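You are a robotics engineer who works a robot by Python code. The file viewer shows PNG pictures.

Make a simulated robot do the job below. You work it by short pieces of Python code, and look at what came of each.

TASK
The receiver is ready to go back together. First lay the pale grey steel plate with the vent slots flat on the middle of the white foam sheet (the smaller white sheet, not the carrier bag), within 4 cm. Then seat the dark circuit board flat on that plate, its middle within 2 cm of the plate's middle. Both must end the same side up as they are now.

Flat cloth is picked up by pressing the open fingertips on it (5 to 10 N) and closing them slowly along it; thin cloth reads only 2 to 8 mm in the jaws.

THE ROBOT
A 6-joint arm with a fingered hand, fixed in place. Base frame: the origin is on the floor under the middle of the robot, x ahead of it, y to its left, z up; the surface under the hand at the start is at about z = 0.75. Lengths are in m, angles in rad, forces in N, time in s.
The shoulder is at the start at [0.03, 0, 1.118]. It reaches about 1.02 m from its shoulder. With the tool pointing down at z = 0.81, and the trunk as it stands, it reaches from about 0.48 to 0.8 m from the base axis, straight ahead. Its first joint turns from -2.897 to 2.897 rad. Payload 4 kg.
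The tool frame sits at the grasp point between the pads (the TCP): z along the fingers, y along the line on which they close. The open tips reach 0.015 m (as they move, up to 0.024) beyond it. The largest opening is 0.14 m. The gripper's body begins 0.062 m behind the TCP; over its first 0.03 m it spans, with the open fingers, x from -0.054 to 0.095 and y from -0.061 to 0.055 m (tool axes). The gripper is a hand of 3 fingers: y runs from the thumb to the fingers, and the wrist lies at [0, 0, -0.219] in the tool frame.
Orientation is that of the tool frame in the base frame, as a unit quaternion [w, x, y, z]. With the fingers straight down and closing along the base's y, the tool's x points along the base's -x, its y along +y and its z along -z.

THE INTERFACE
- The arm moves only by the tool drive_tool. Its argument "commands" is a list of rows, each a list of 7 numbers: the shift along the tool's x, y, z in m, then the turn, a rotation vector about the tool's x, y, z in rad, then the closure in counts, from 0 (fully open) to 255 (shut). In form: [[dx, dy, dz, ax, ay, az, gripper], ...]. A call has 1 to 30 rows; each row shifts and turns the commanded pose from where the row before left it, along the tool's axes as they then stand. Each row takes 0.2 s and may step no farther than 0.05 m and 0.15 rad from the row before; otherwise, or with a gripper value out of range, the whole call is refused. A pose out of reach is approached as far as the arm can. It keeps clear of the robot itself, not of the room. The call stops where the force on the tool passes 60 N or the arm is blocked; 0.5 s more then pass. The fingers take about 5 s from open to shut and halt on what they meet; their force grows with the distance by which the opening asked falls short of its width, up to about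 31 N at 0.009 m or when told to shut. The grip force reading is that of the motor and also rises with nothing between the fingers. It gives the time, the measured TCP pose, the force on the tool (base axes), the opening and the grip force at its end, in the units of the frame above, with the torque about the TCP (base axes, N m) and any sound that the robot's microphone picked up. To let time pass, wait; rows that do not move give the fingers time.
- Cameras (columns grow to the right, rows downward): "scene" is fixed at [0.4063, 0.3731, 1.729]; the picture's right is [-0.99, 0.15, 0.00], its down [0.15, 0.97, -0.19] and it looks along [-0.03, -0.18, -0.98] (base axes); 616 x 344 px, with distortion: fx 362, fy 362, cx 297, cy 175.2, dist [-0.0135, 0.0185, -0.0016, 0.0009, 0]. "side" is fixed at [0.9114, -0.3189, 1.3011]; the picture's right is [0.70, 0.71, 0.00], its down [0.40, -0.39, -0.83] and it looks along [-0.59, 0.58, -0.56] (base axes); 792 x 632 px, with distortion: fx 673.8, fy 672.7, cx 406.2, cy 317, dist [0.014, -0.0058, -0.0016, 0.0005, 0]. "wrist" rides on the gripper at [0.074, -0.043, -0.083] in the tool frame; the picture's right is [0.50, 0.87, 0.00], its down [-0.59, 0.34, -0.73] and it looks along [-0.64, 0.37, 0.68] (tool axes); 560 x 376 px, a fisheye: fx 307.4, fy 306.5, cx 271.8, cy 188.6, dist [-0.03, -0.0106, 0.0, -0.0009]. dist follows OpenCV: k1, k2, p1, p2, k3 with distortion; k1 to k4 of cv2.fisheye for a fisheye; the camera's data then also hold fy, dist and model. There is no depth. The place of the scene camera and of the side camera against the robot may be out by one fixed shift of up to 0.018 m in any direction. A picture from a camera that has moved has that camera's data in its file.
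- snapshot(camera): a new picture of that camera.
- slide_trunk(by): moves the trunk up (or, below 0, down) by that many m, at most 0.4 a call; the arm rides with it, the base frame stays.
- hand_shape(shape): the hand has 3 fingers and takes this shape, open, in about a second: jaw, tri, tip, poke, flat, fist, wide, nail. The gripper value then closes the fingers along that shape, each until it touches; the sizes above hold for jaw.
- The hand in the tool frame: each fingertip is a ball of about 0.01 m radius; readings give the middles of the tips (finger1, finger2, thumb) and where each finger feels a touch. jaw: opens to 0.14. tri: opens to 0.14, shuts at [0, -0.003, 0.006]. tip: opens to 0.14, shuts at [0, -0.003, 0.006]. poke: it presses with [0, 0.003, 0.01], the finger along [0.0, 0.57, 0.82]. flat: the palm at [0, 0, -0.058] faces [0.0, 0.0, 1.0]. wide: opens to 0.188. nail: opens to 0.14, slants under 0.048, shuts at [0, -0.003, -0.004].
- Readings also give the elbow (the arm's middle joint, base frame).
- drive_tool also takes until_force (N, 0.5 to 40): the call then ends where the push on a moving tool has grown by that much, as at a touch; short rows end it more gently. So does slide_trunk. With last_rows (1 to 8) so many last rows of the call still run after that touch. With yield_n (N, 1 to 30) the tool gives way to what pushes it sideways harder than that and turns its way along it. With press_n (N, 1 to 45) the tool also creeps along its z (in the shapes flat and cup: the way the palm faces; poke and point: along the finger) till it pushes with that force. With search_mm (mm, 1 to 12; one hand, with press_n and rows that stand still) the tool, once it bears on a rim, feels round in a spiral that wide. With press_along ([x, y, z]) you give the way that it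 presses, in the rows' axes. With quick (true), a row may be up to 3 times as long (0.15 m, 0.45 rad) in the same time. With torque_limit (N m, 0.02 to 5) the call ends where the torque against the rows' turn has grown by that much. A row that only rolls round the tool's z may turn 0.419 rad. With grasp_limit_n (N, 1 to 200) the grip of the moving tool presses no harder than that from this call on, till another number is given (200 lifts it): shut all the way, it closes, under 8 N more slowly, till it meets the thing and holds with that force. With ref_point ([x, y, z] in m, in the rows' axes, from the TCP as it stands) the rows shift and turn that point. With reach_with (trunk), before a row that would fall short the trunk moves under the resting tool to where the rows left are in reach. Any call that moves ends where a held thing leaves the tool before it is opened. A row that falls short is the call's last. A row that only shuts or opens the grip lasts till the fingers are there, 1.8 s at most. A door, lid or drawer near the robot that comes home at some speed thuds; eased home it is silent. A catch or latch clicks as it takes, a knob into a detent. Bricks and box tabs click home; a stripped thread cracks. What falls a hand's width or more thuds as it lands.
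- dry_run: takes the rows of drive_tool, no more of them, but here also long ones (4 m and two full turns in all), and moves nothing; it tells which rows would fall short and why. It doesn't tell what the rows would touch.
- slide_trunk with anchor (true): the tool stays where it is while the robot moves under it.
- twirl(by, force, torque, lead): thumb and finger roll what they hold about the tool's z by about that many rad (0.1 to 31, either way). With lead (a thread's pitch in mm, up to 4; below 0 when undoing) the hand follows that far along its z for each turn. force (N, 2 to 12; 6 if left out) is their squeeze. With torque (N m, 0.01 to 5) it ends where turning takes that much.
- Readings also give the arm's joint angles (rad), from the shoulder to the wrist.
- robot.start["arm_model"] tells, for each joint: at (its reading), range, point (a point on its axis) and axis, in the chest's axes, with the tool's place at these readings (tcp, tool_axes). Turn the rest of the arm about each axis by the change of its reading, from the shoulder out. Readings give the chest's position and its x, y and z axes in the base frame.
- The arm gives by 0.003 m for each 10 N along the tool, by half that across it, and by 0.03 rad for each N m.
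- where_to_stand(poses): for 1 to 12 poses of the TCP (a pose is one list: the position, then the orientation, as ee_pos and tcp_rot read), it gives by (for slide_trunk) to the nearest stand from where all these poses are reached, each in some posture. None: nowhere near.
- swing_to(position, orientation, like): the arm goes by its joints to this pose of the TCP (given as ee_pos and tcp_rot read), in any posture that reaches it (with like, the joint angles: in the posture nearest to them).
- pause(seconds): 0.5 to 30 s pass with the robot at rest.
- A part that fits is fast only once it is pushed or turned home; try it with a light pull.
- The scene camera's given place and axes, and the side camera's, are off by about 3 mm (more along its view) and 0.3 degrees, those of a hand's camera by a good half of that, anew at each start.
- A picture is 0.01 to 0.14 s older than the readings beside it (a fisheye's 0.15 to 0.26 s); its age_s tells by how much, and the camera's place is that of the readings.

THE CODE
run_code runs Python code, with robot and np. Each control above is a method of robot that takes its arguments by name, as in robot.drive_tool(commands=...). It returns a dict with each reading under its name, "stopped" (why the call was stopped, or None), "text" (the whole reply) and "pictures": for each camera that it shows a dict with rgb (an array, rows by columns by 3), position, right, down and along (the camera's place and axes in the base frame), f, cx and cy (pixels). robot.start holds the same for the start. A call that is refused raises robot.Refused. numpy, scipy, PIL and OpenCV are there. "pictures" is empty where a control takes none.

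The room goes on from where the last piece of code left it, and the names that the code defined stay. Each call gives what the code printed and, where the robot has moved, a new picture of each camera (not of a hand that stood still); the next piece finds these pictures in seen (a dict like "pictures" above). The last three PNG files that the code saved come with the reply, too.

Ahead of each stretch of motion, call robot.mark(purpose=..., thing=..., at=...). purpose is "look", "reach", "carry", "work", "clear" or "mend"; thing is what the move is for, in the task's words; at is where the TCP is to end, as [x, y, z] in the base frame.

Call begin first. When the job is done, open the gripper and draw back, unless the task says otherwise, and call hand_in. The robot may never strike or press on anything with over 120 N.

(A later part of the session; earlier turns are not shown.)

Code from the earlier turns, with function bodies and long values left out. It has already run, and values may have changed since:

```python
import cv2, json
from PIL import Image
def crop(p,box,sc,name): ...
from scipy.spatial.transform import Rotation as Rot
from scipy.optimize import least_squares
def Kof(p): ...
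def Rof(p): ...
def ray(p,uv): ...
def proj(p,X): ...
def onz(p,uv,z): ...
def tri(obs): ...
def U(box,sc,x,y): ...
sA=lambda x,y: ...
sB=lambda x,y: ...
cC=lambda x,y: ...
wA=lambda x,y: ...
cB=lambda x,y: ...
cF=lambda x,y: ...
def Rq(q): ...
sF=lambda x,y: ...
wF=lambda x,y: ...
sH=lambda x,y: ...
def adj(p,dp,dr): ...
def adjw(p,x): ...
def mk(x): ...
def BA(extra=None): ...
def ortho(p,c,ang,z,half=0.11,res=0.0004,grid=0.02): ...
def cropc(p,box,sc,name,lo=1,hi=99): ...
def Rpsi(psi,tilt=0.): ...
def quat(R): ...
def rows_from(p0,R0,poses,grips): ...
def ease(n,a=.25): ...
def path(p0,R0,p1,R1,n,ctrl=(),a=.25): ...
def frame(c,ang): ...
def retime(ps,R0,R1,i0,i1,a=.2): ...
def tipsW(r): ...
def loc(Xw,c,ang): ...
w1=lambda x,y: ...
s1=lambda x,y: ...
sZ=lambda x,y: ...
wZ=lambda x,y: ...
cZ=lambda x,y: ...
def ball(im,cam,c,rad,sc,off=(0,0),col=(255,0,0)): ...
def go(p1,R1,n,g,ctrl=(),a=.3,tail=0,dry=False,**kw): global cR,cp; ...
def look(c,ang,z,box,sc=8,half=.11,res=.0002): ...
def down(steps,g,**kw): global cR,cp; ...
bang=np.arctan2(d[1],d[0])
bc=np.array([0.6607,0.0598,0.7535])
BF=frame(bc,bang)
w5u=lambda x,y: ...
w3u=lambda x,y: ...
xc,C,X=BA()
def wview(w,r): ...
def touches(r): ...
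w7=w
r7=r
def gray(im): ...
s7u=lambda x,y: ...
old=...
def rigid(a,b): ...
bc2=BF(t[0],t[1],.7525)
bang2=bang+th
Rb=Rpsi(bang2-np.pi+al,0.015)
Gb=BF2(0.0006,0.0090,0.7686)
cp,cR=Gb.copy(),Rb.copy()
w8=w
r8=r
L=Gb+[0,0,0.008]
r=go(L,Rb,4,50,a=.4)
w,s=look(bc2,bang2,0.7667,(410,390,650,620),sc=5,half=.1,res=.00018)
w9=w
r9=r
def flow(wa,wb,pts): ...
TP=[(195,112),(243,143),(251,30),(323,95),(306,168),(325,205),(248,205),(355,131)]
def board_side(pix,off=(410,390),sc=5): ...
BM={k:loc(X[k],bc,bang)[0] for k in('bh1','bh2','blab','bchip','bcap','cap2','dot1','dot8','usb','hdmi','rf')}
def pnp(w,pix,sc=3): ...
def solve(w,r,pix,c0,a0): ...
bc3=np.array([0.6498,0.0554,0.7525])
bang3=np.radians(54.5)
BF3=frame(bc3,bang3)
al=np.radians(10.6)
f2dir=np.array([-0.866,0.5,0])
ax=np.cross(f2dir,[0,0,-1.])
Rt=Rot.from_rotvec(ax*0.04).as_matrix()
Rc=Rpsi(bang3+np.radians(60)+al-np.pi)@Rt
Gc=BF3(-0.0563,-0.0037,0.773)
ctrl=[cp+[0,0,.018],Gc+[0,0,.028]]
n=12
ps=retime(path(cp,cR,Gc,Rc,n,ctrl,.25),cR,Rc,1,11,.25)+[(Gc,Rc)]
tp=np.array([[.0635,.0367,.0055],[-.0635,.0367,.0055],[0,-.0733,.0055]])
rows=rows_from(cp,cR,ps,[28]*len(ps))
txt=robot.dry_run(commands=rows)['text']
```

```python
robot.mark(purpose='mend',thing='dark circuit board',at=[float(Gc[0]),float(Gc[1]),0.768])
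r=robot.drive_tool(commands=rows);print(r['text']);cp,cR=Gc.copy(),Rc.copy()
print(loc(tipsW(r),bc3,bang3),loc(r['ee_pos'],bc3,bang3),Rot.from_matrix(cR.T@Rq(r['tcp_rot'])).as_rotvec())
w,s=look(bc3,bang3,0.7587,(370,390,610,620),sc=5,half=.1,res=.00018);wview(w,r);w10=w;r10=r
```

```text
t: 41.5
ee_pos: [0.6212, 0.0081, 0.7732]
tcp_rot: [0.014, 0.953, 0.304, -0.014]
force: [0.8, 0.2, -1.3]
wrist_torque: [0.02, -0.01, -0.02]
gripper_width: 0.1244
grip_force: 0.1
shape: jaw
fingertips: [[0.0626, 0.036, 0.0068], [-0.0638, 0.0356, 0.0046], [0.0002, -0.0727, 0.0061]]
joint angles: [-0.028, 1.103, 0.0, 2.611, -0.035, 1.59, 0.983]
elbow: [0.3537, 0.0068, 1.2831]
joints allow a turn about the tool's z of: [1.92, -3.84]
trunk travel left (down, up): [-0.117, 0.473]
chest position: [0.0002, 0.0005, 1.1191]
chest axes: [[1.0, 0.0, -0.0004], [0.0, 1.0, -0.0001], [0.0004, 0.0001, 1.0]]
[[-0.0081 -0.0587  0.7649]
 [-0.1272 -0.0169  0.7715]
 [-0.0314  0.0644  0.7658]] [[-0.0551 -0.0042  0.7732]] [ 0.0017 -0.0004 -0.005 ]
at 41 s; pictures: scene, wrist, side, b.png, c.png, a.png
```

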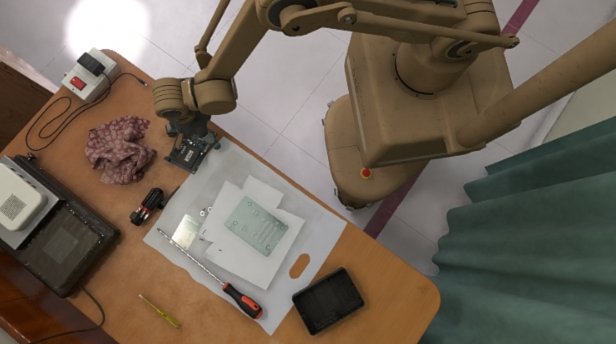

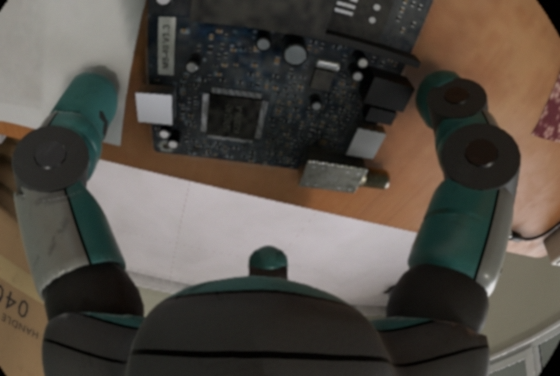

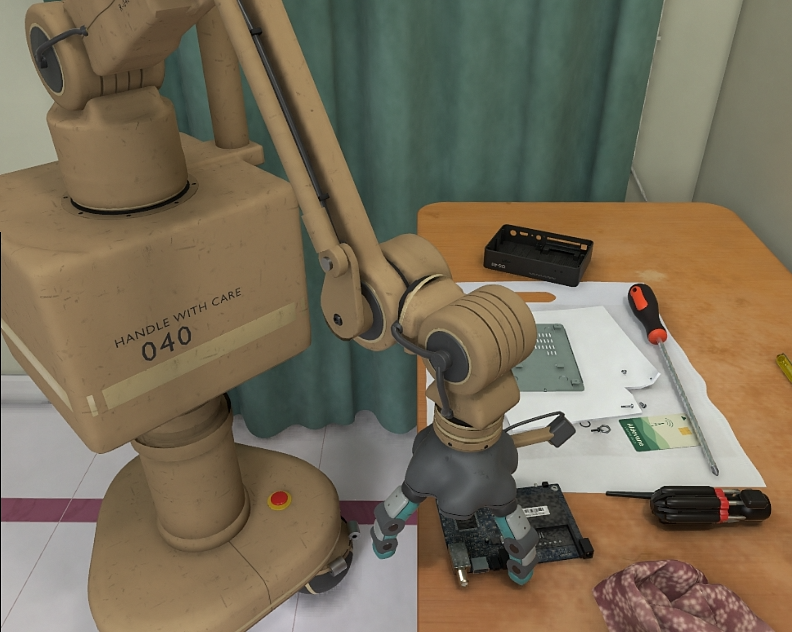

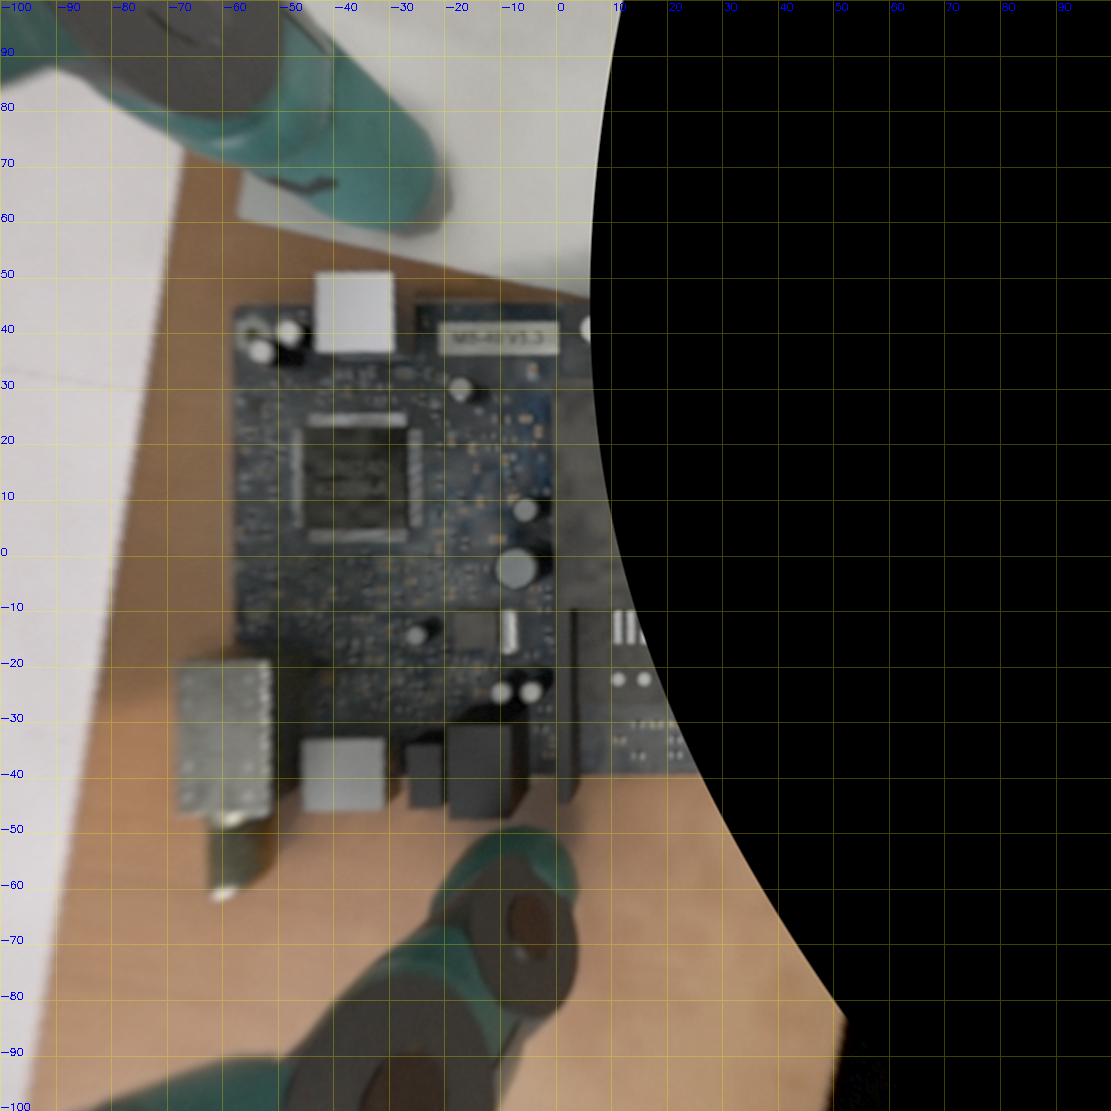

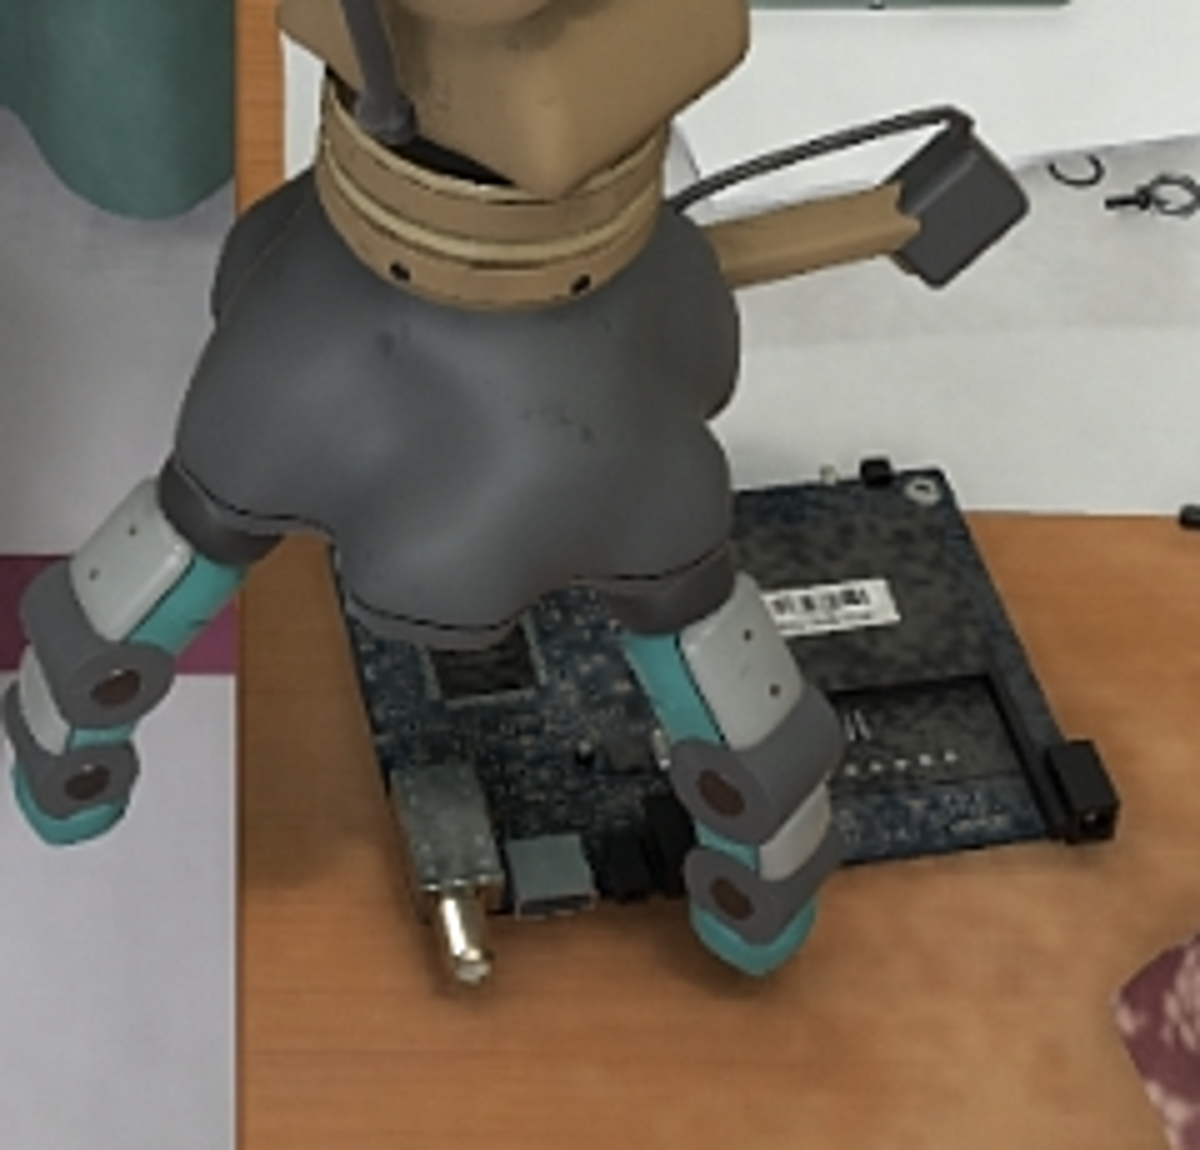

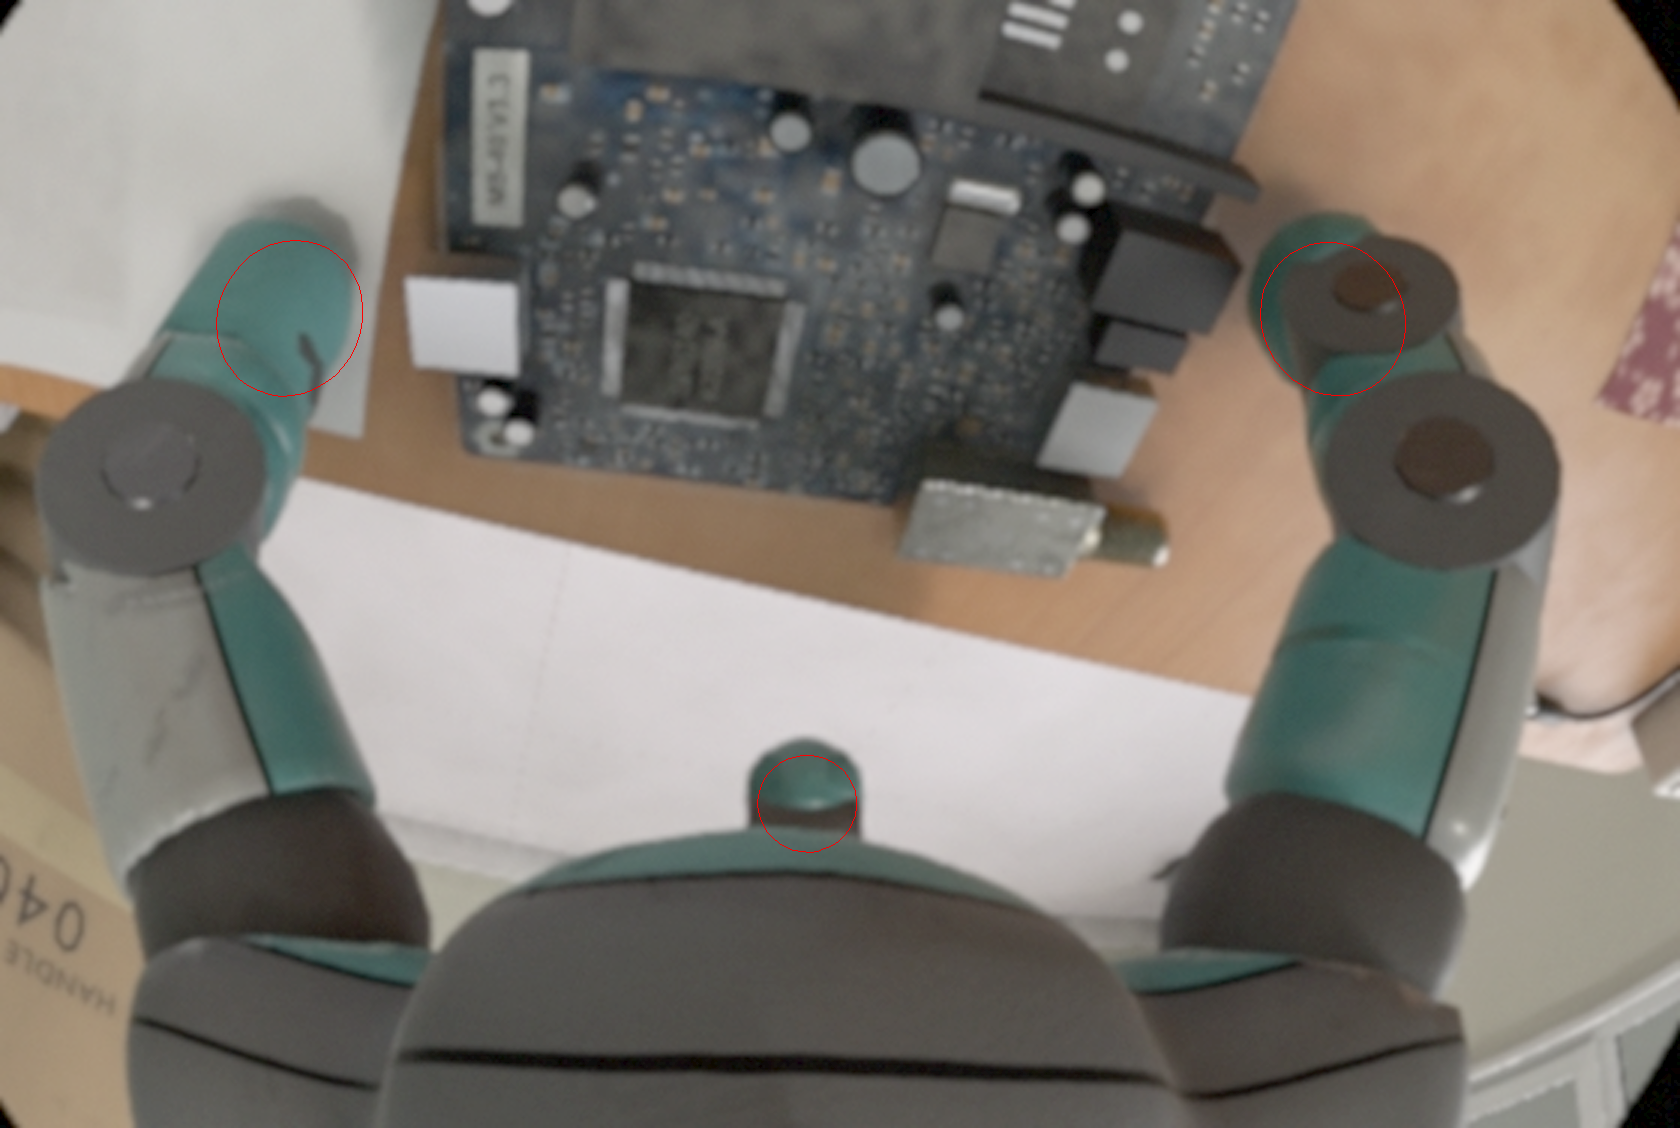

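```python
p1=BF3(-0.0573,-0.0042,0.7705)
ps=path(cp,cR,p1,Rc,2,a=.1)+[(p1-[0,0,0.0007*(i+1)],Rc) for i in range(10)]
robot.mark(purpose='reach',thing='dark circuit board',at=[float(p1[0]),float(p1[1]),0.768])
r=robot.drive_tool(commands=rows_from(cp,cR,ps,[34]*len(ps)),until_force=2.5);print(r['text'])
cp=np.r_[p1[:2],r['ee_pos'][2]] if r['stopped'] else ps[-1][0]
print(loc(tipsW(r),bc3,bang3),loc(r['ee_pos'],bc3,bang3));touches(r)
w,s=look(bc3,bang3,0.7587,(370,390,610,620),sc=5,half=.1,res=.00018);wview(w,r);w11=w;r11=r
```

```text
t: 43.6
ee_pos: [0.6201, 0.0064, 0.7679]
tcp_rot: [0.014, 0.953, 0.303, -0.014]
force: [-0.1, 0.3, 0.5]
wrist_torque: [0.07, 0.03, -0.02]
gripper_width: 0.121
grip_force: 0.1
shape: jaw
fingertips: [[0.0622, 0.0361, 0.0043], [-0.0619, 0.0361, 0.0052], [0.0005, -0.0705, 0.006]]
joint angles: [-0.024, 1.115, 0.0, 2.62, -0.033, 1.59, 0.979]
elbow: [0.3579, 0.0077, 1.2787]
joints allow a turn about the tool's z of: [1.92, -3.84]
trunk travel left (down, up): [-0.117, 0.473]
chest position: [0.0, 0.0005, 1.1191]
chest axes: [[1.0, 0.0, -0.0003], [0.0, 1.0, -0.0001], [0.0003, 0.0001, 1.0]]
stopped in row 8: the force on the tool changed by as much as was asked; the commanded pose now lies on the row's line, as far along as the tool got
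[[-0.0105 -0.0589  0.7621]
 [-0.1276 -0.018   0.7655]
 [-0.0337  0.0621  0.7606]] [[-0.0571 -0.0043  0.7679]]
at 44 s; pictures: scene, wrist, side, b.png, c.png, a.png
```

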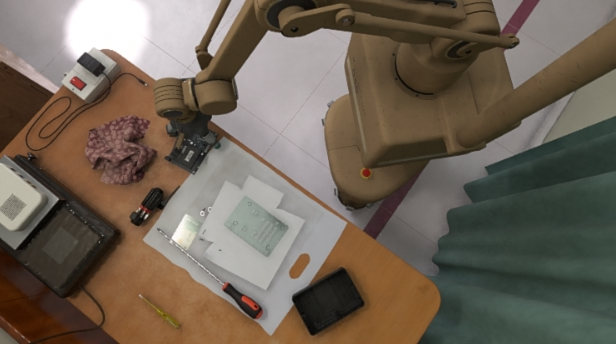

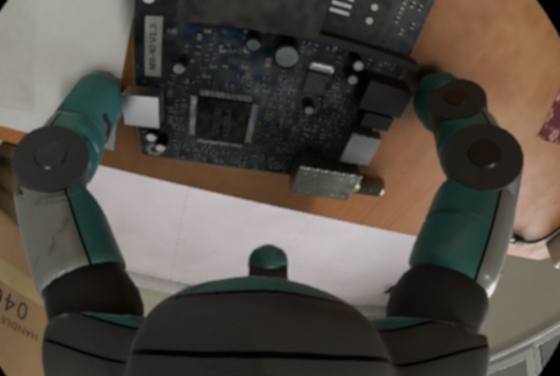

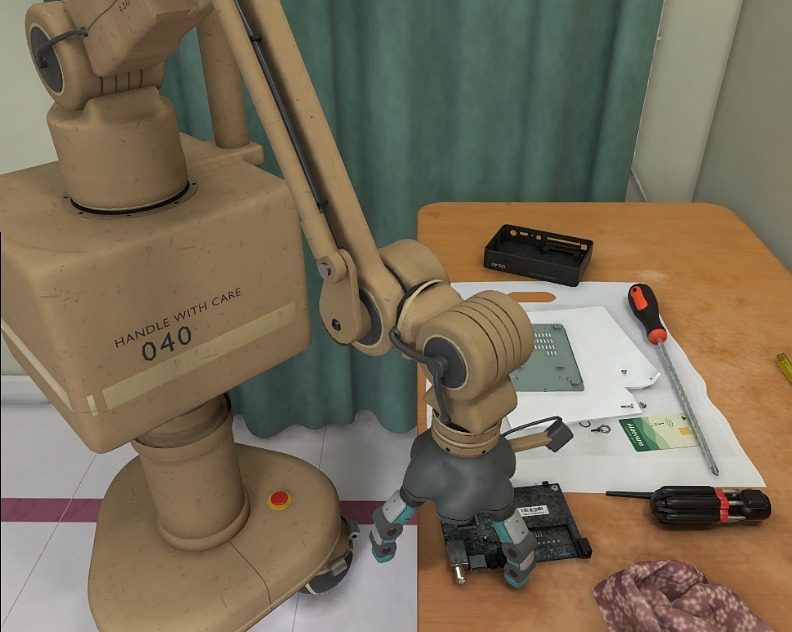

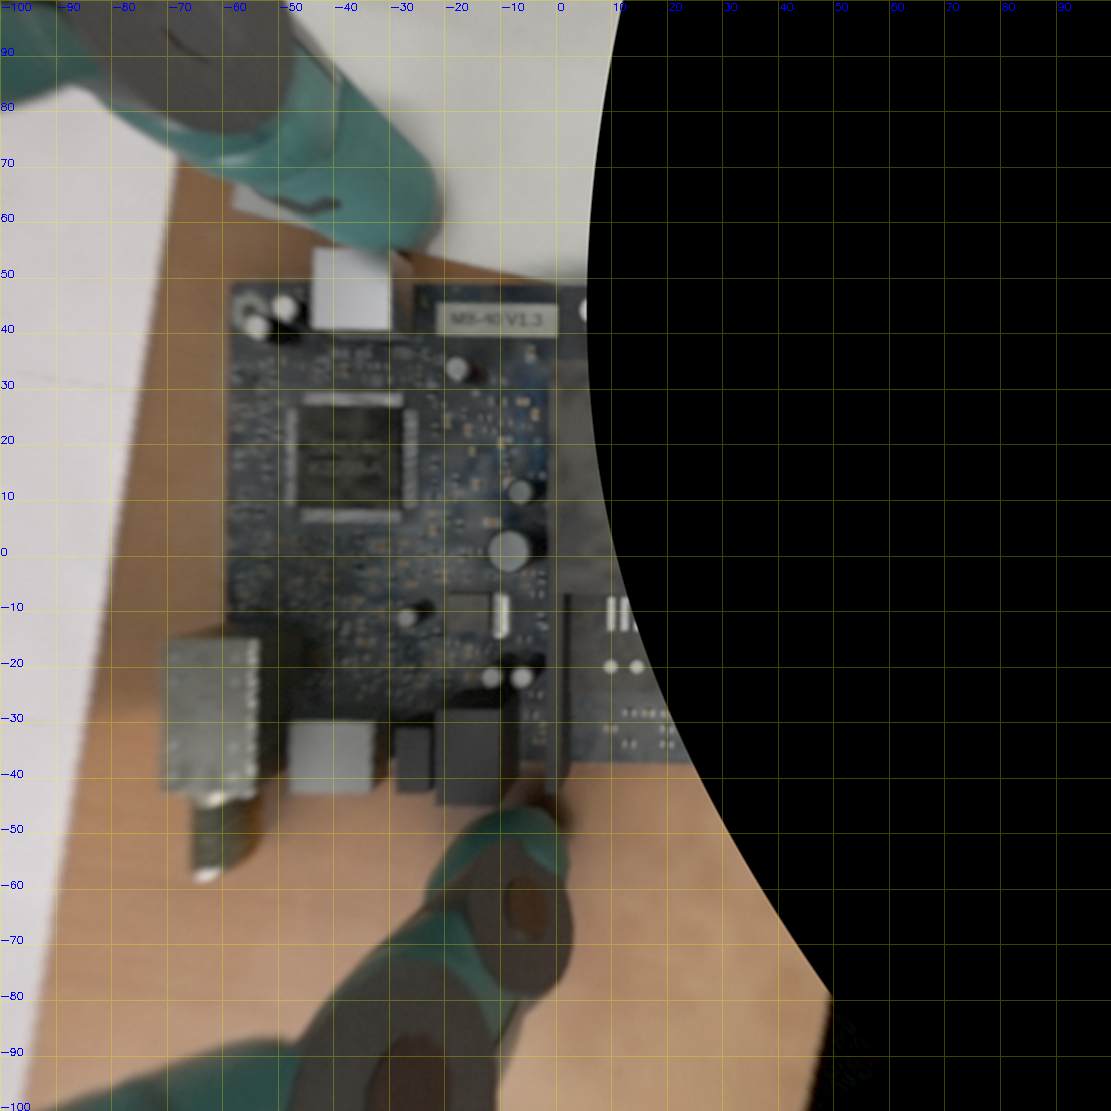

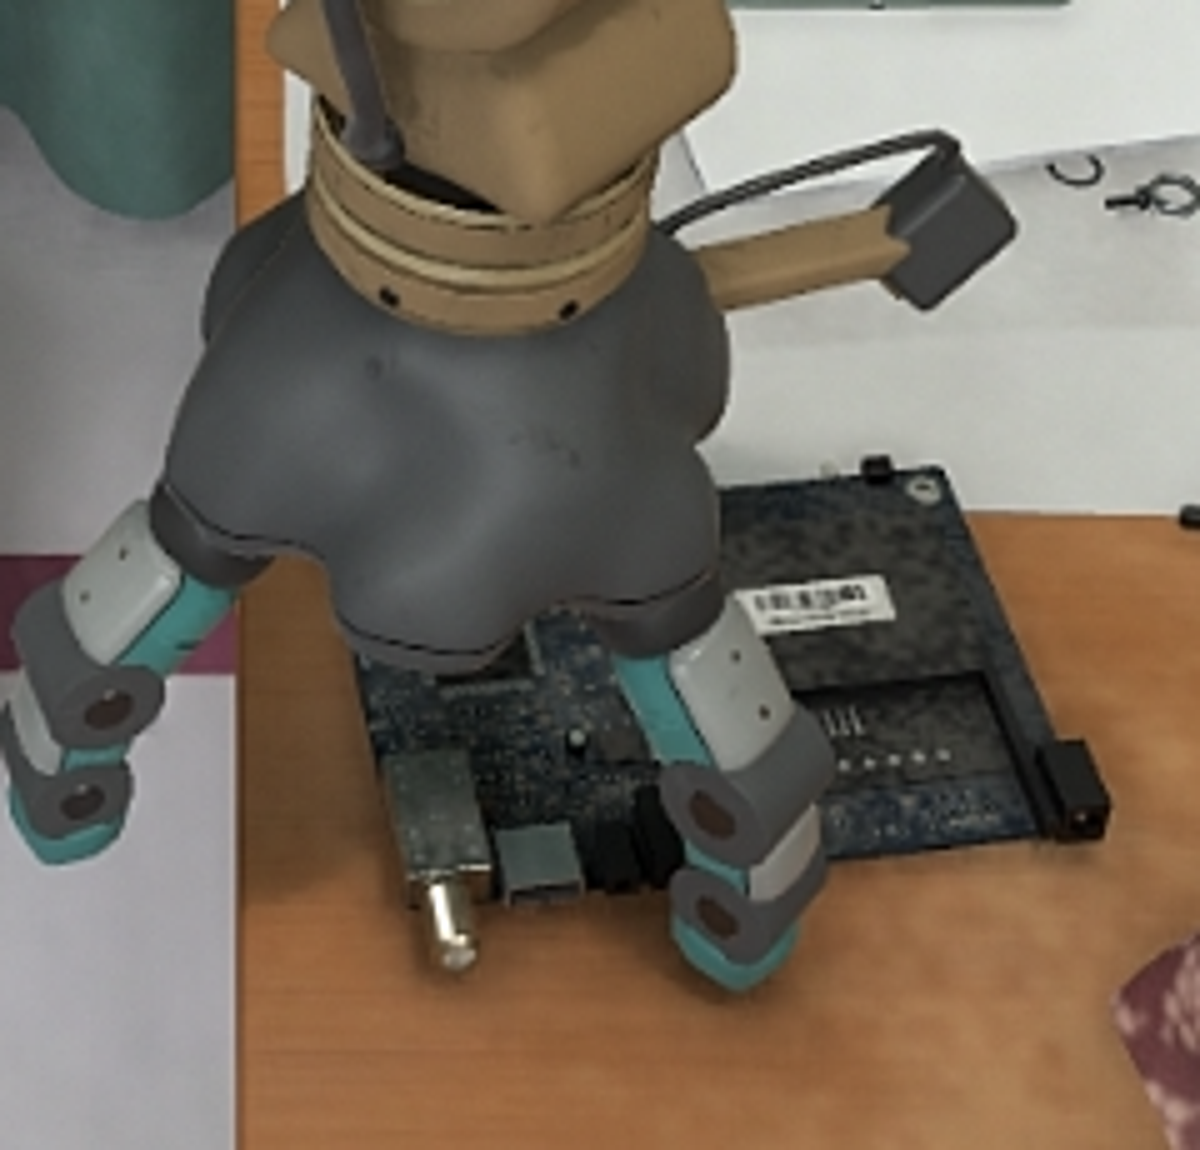

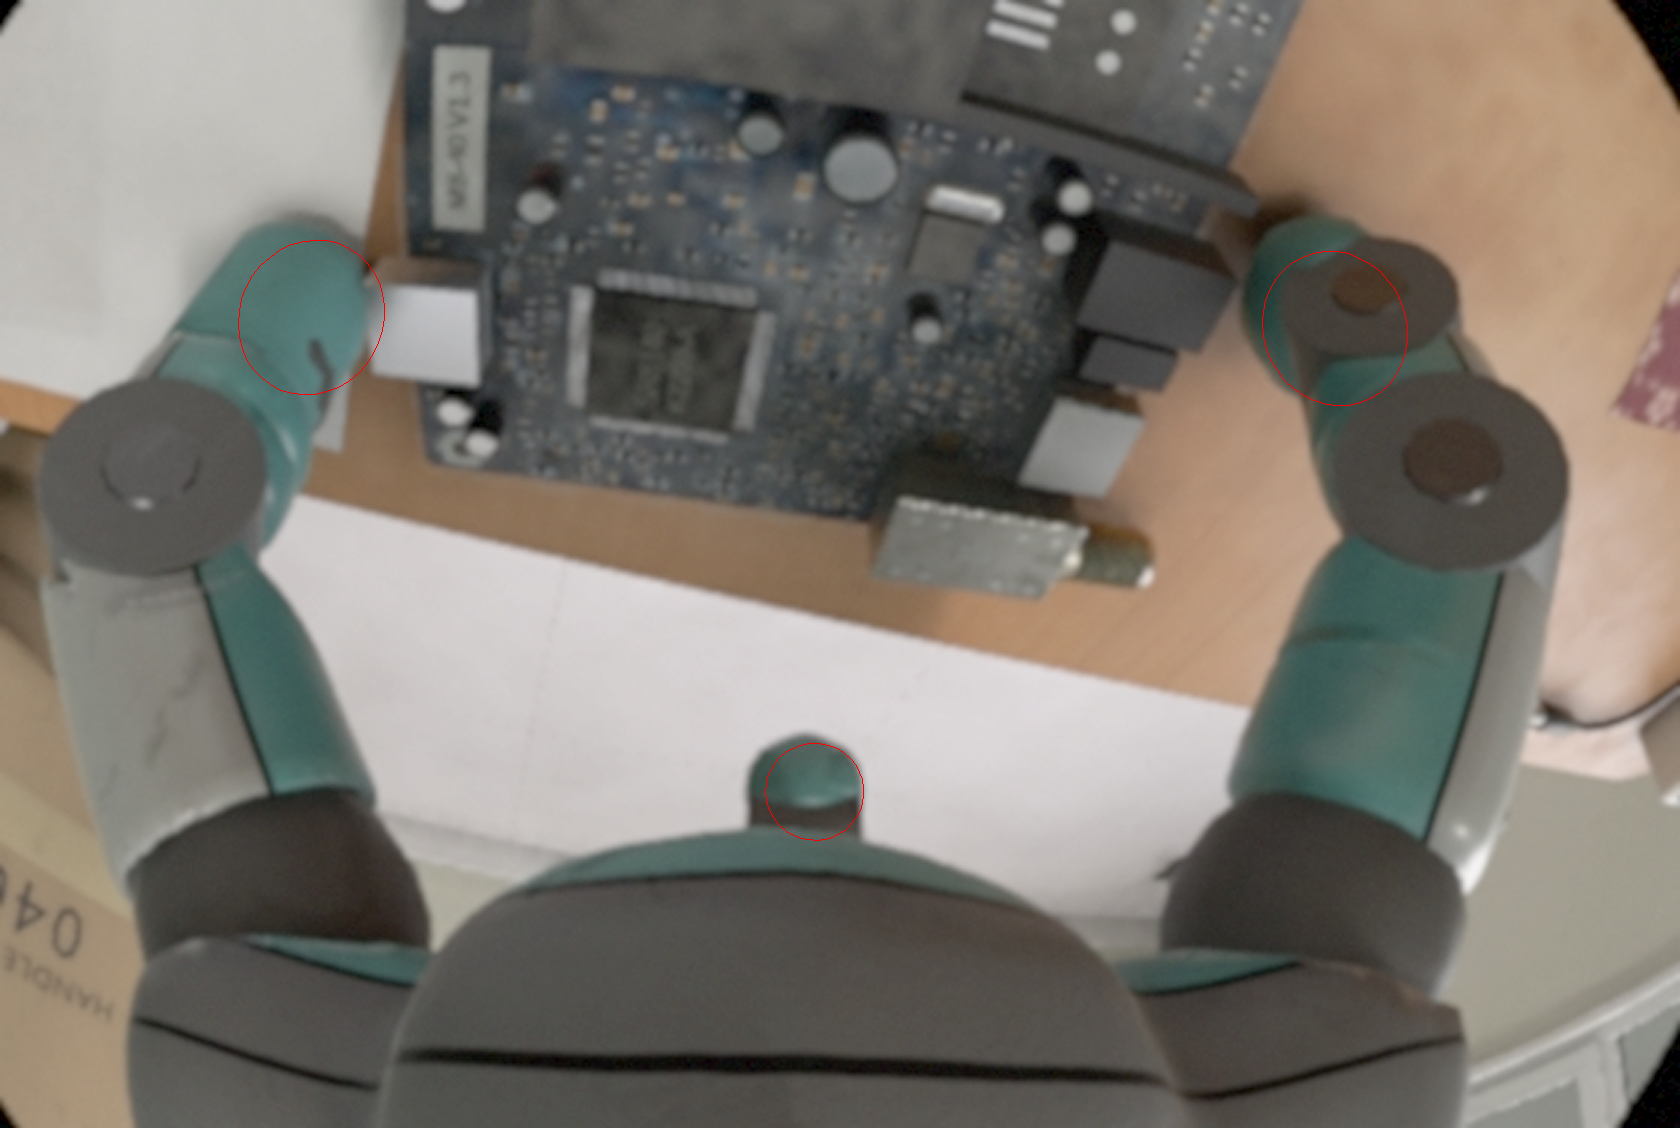

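```python
r=robot.drive_tool(commands=[[0,0,0,0,0,0,255]]*2,grasp_limit_n=7);print(r['text'])
print(loc(tipsW(r),bc3,bang3),loc(r['ee_pos'],bc3,bang3));touches(r)
w,s=look(bc3,bang3,0.7587,(370,390,610,620),sc=5,half=.1,res=.00018);wview(w,r);w12=w;r12=r
```

```text
t: 49.2
ee_pos: [0.6204, 0.0065, 0.7683]
tcp_rot: [0.014, 0.953, 0.302, -0.013]
force: [0.5, 0.0, 2.9]
mean force: [-0.42, -0.19, 2.23]
wrist_torque: [0.07, -0.08, -0.01]
gripper_width: 0.083
grip_force: 7.2
shape: jaw
fingertips: [[0.0595, 0.0338, 0.0064], [-0.0067, 0.0044, 0.0042], [0.0011, -0.0637, 0.006]]
touch: [[0.0576, 0.0279, 0.0082], [-0.0044, 0.01, 0.0161], [0.0031, -0.0569, 0.0079]]
joint angles: [-0.024, 1.112, 0.0, 2.62, -0.033, 1.587, 0.979]
elbow: [0.3566, 0.0056, 1.2778]
joints allow a turn about the tool's z of: [1.92, -3.84]
trunk travel left (down, up): [-0.117, 0.473]
chest position: [-0.0001, 0.0005, 1.1191]
chest axes: [[1.0, 0.0, -0.0002], [0.0, 1.0, -0.0001], [0.0002, 0.0001, 1.0]]
[[-0.0122 -0.0561  0.7606]
 [-0.0648 -0.0064  0.7644]
 [-0.035   0.0552  0.7611]] [[-0.0569 -0.0045  0.7683]]
touch-centre mm [[-1.9 -5.9  1.8]
 [ 2.3  5.6 11.9]
 [ 2.   6.8  1.9]]
at 49 s; pictures: scene, wrist, side, b.png, c.png, a.png
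```

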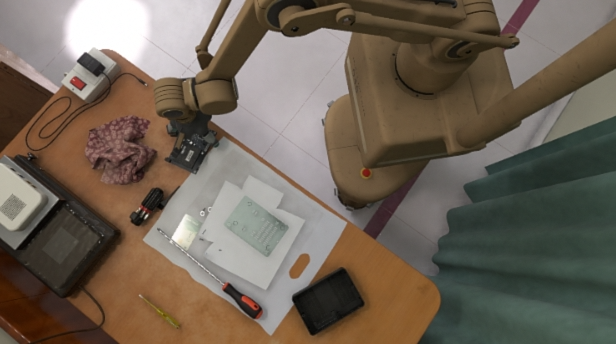

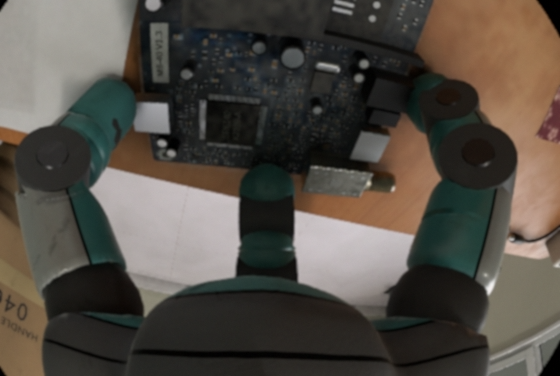

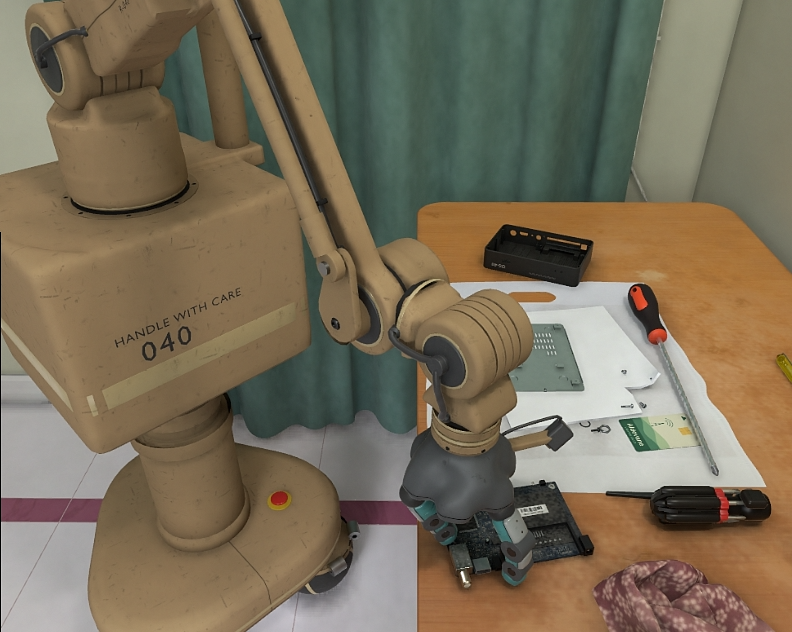

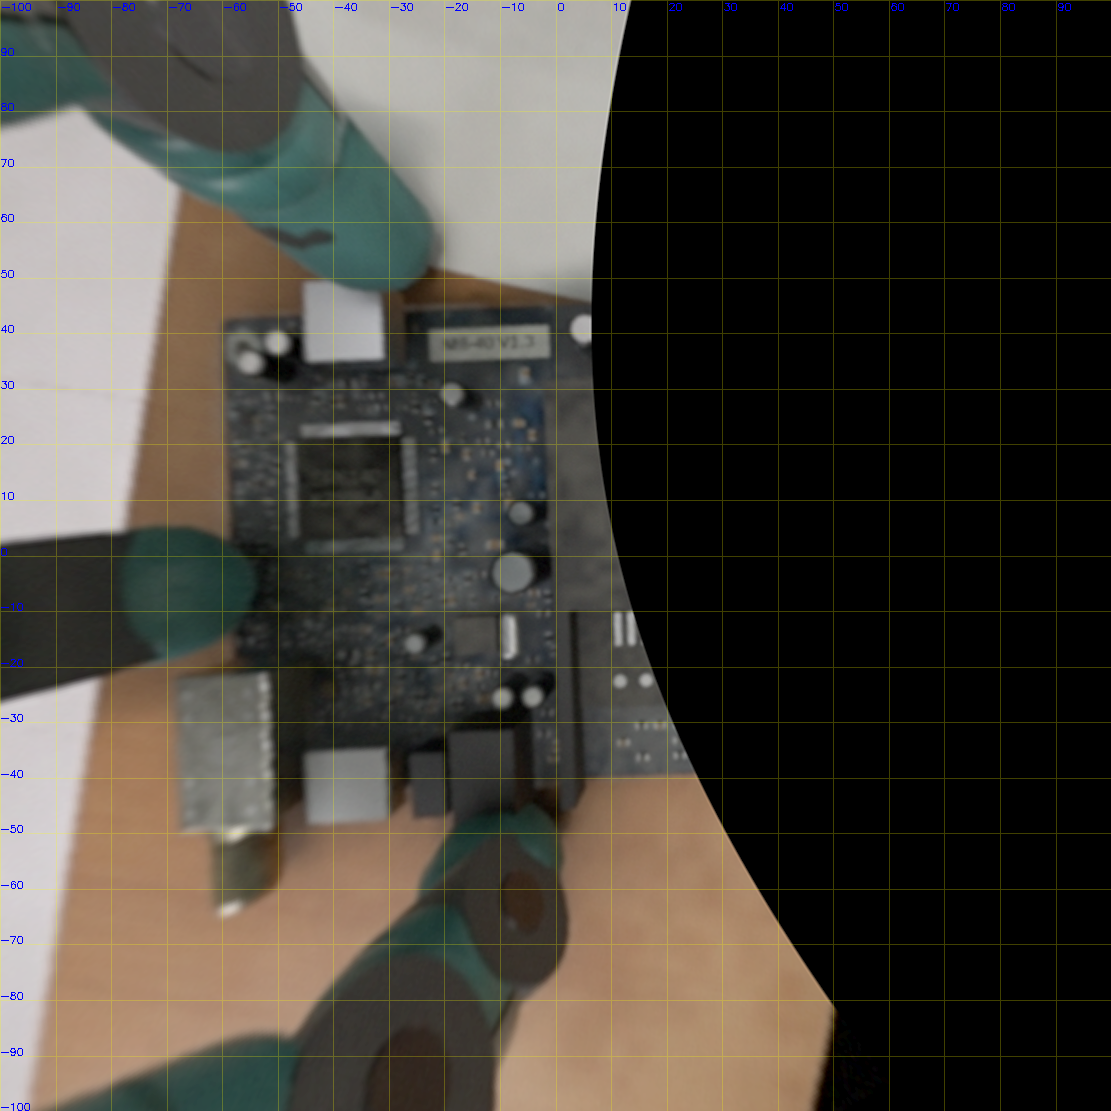

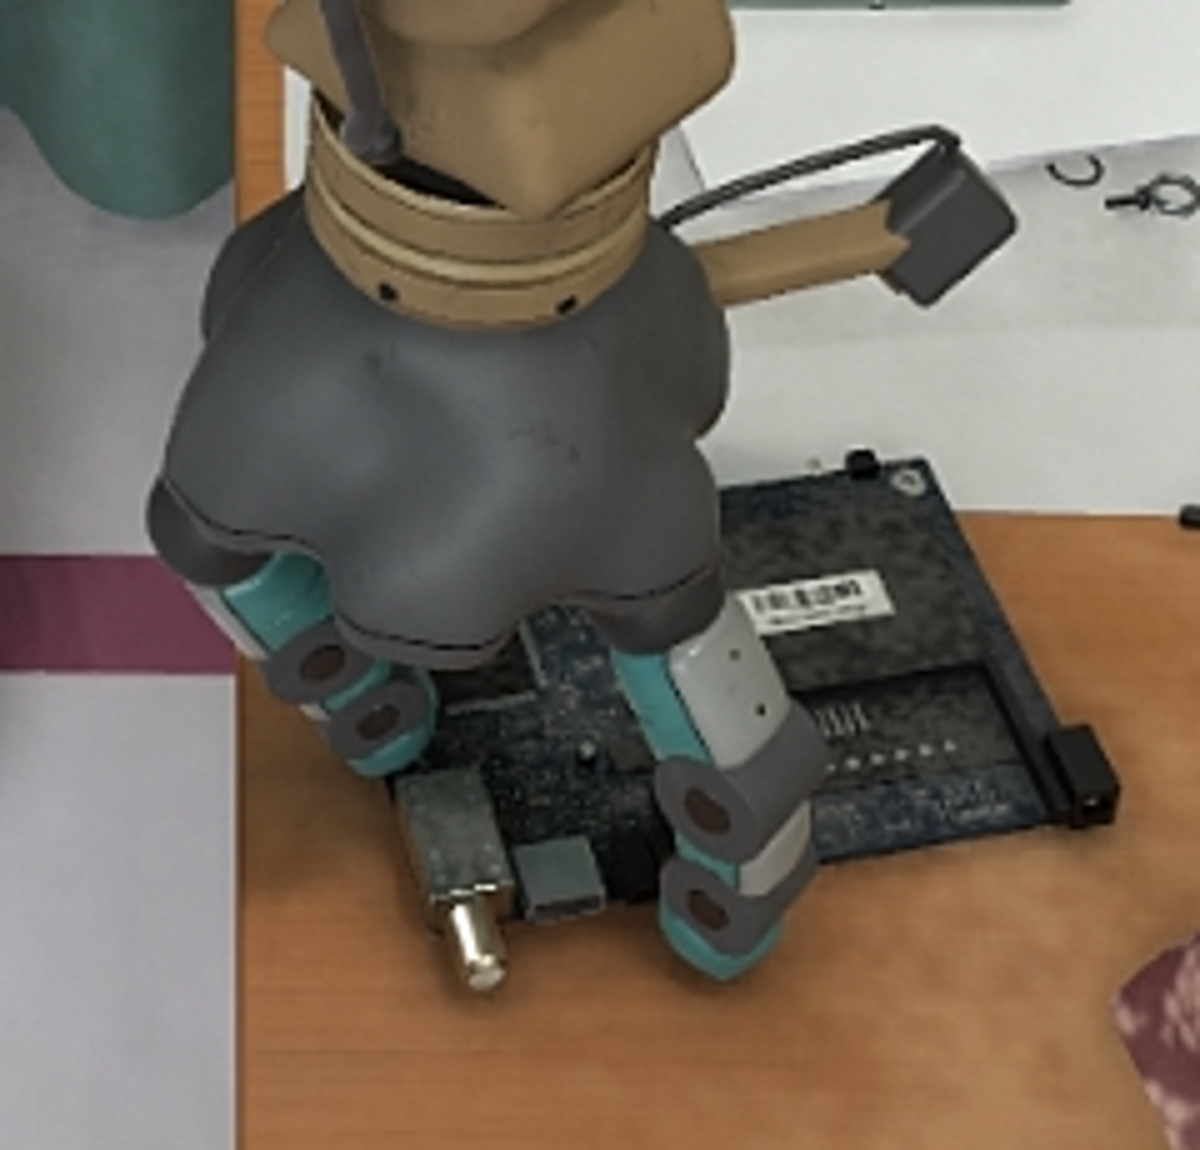

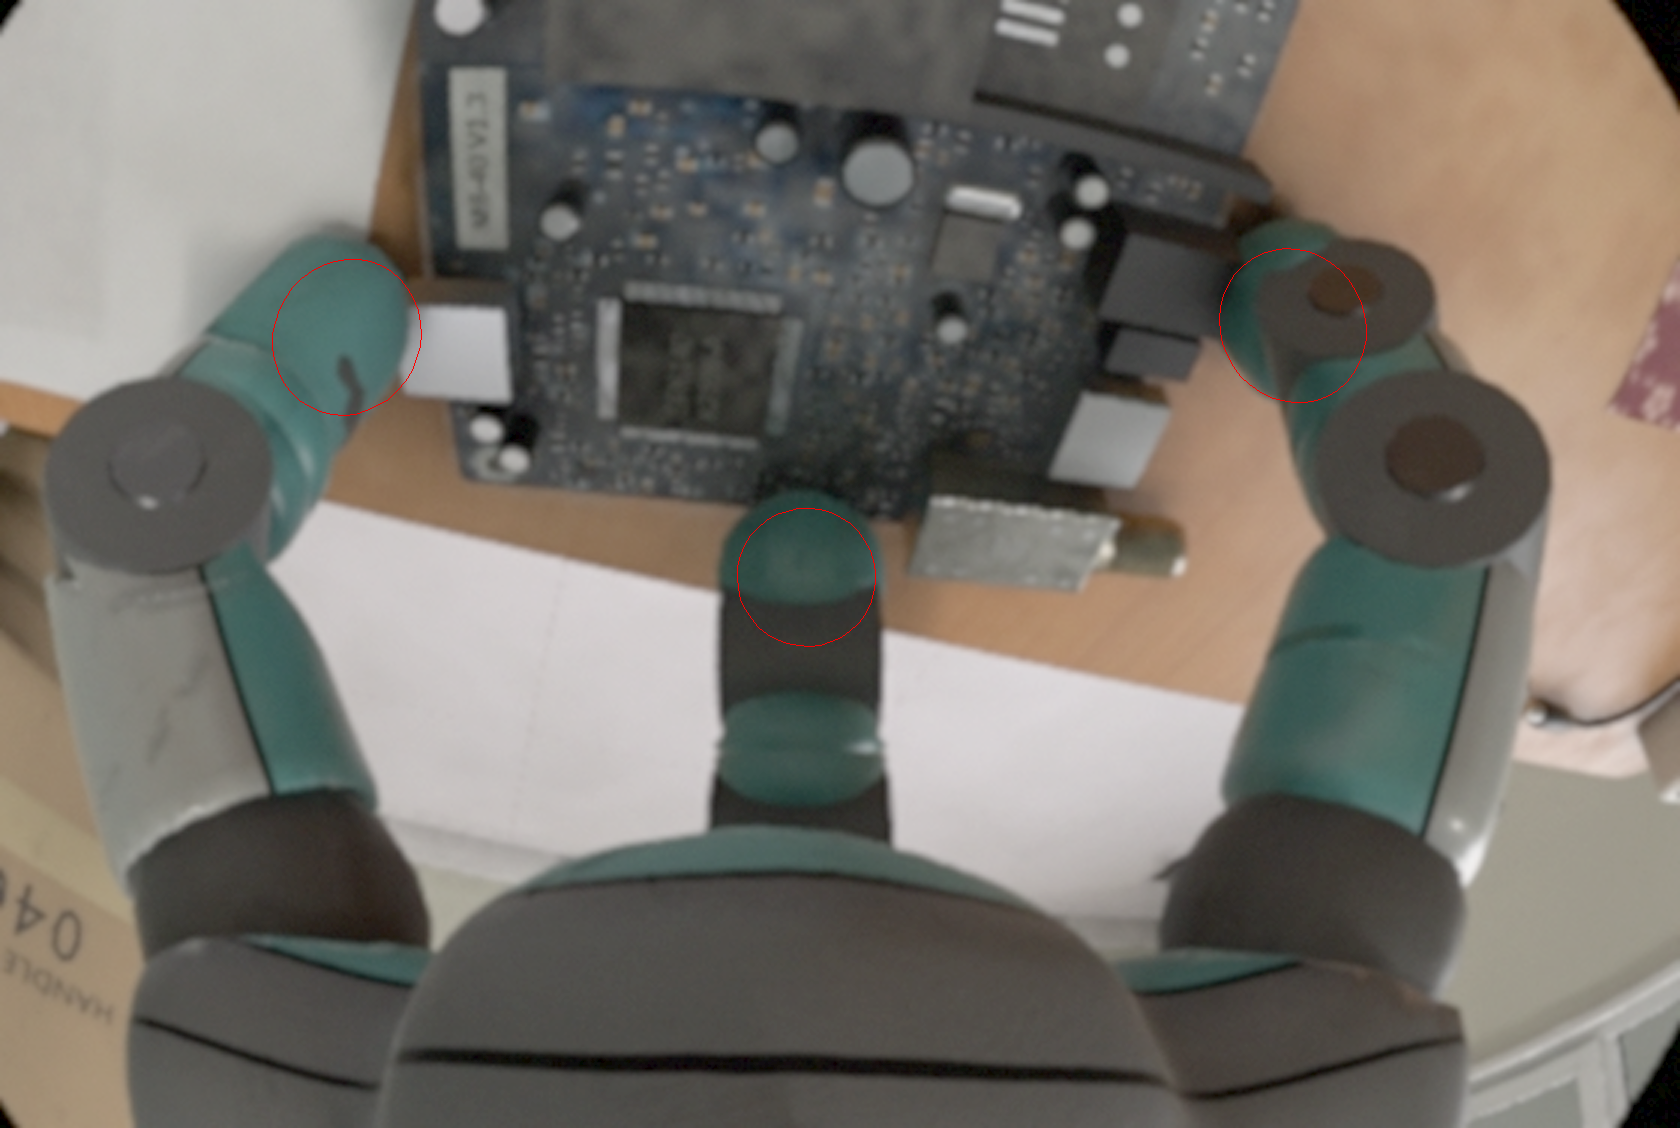

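```python
L=cp+[0,0,0.009]
robot.mark(purpose='carry',thing='dark circuit board',at=L.tolist())
r=go(L,Rc,4,255,a=.4)
touches(r)
w,s=look(bc3,bang3,0.7672,(370,390,610,620),sc=5,half=.1,res=.00018);wview(w,r);w13=w;r13=r
TP=[(160,52),(187,73),(292,57),(231,122),(328,67),(361,70),(370,146),(166,148),(338,181)]
print(flow(w12,w13,TP))
```

```text
t: 50.5
ee_pos: [0.62, 0.0071, 0.7787]
tcp_rot: [0.014, 0.953, 0.303, -0.015]
force: [0.5, -0.8, 1.4]
wrist_torque: [0.02, -0.05, -0.02]
gripper_width: 0.0577
grip_force: 7.3
shape: jaw
fingertips: [[0.0445, 0.0256, 0.0061], [0.0001, 0.0009, -0.0013], [0.0001, -0.0522, 0.0057]]
touch: [[0.0446, 0.0218, 0.0151], -, [-0.0034, -0.0551, 0.0168]]
joint angles: [-0.024, 1.091, 0.0, 2.608, -0.033, 1.59, 0.981]
elbow: [0.3552, 0.0085, 1.2864]
joints allow a turn about the tool's z of: [1.92, -3.84]
trunk travel left (down, up): [-0.117, 0.473]
chest position: [-0.0001, 0.0005, 1.1191]
chest axes: [[1.0, 0.0, -0.0002], [0.0, 1.0, -0.0001], [0.0002, 0.0001, 1.0]]
[[0.0446, 0.0218, 0.0151], None, [-0.0034, -0.0551, 0.0168]]
[[-18.9512 -69.5005]
 [-77.942   93.4462]
 [  1.9706  14.438 ]
 [  2.043   10.5507]
 [-31.964    3.0632]
 [-35.8703   1.306 ]
 [  6.0305  42.6931]
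 [-61.371  -21.4617]
 [ -8.0001  -4.2892]]
at 51 s; pictures: scene, wrist, side, b.png, c.png, a.png
```

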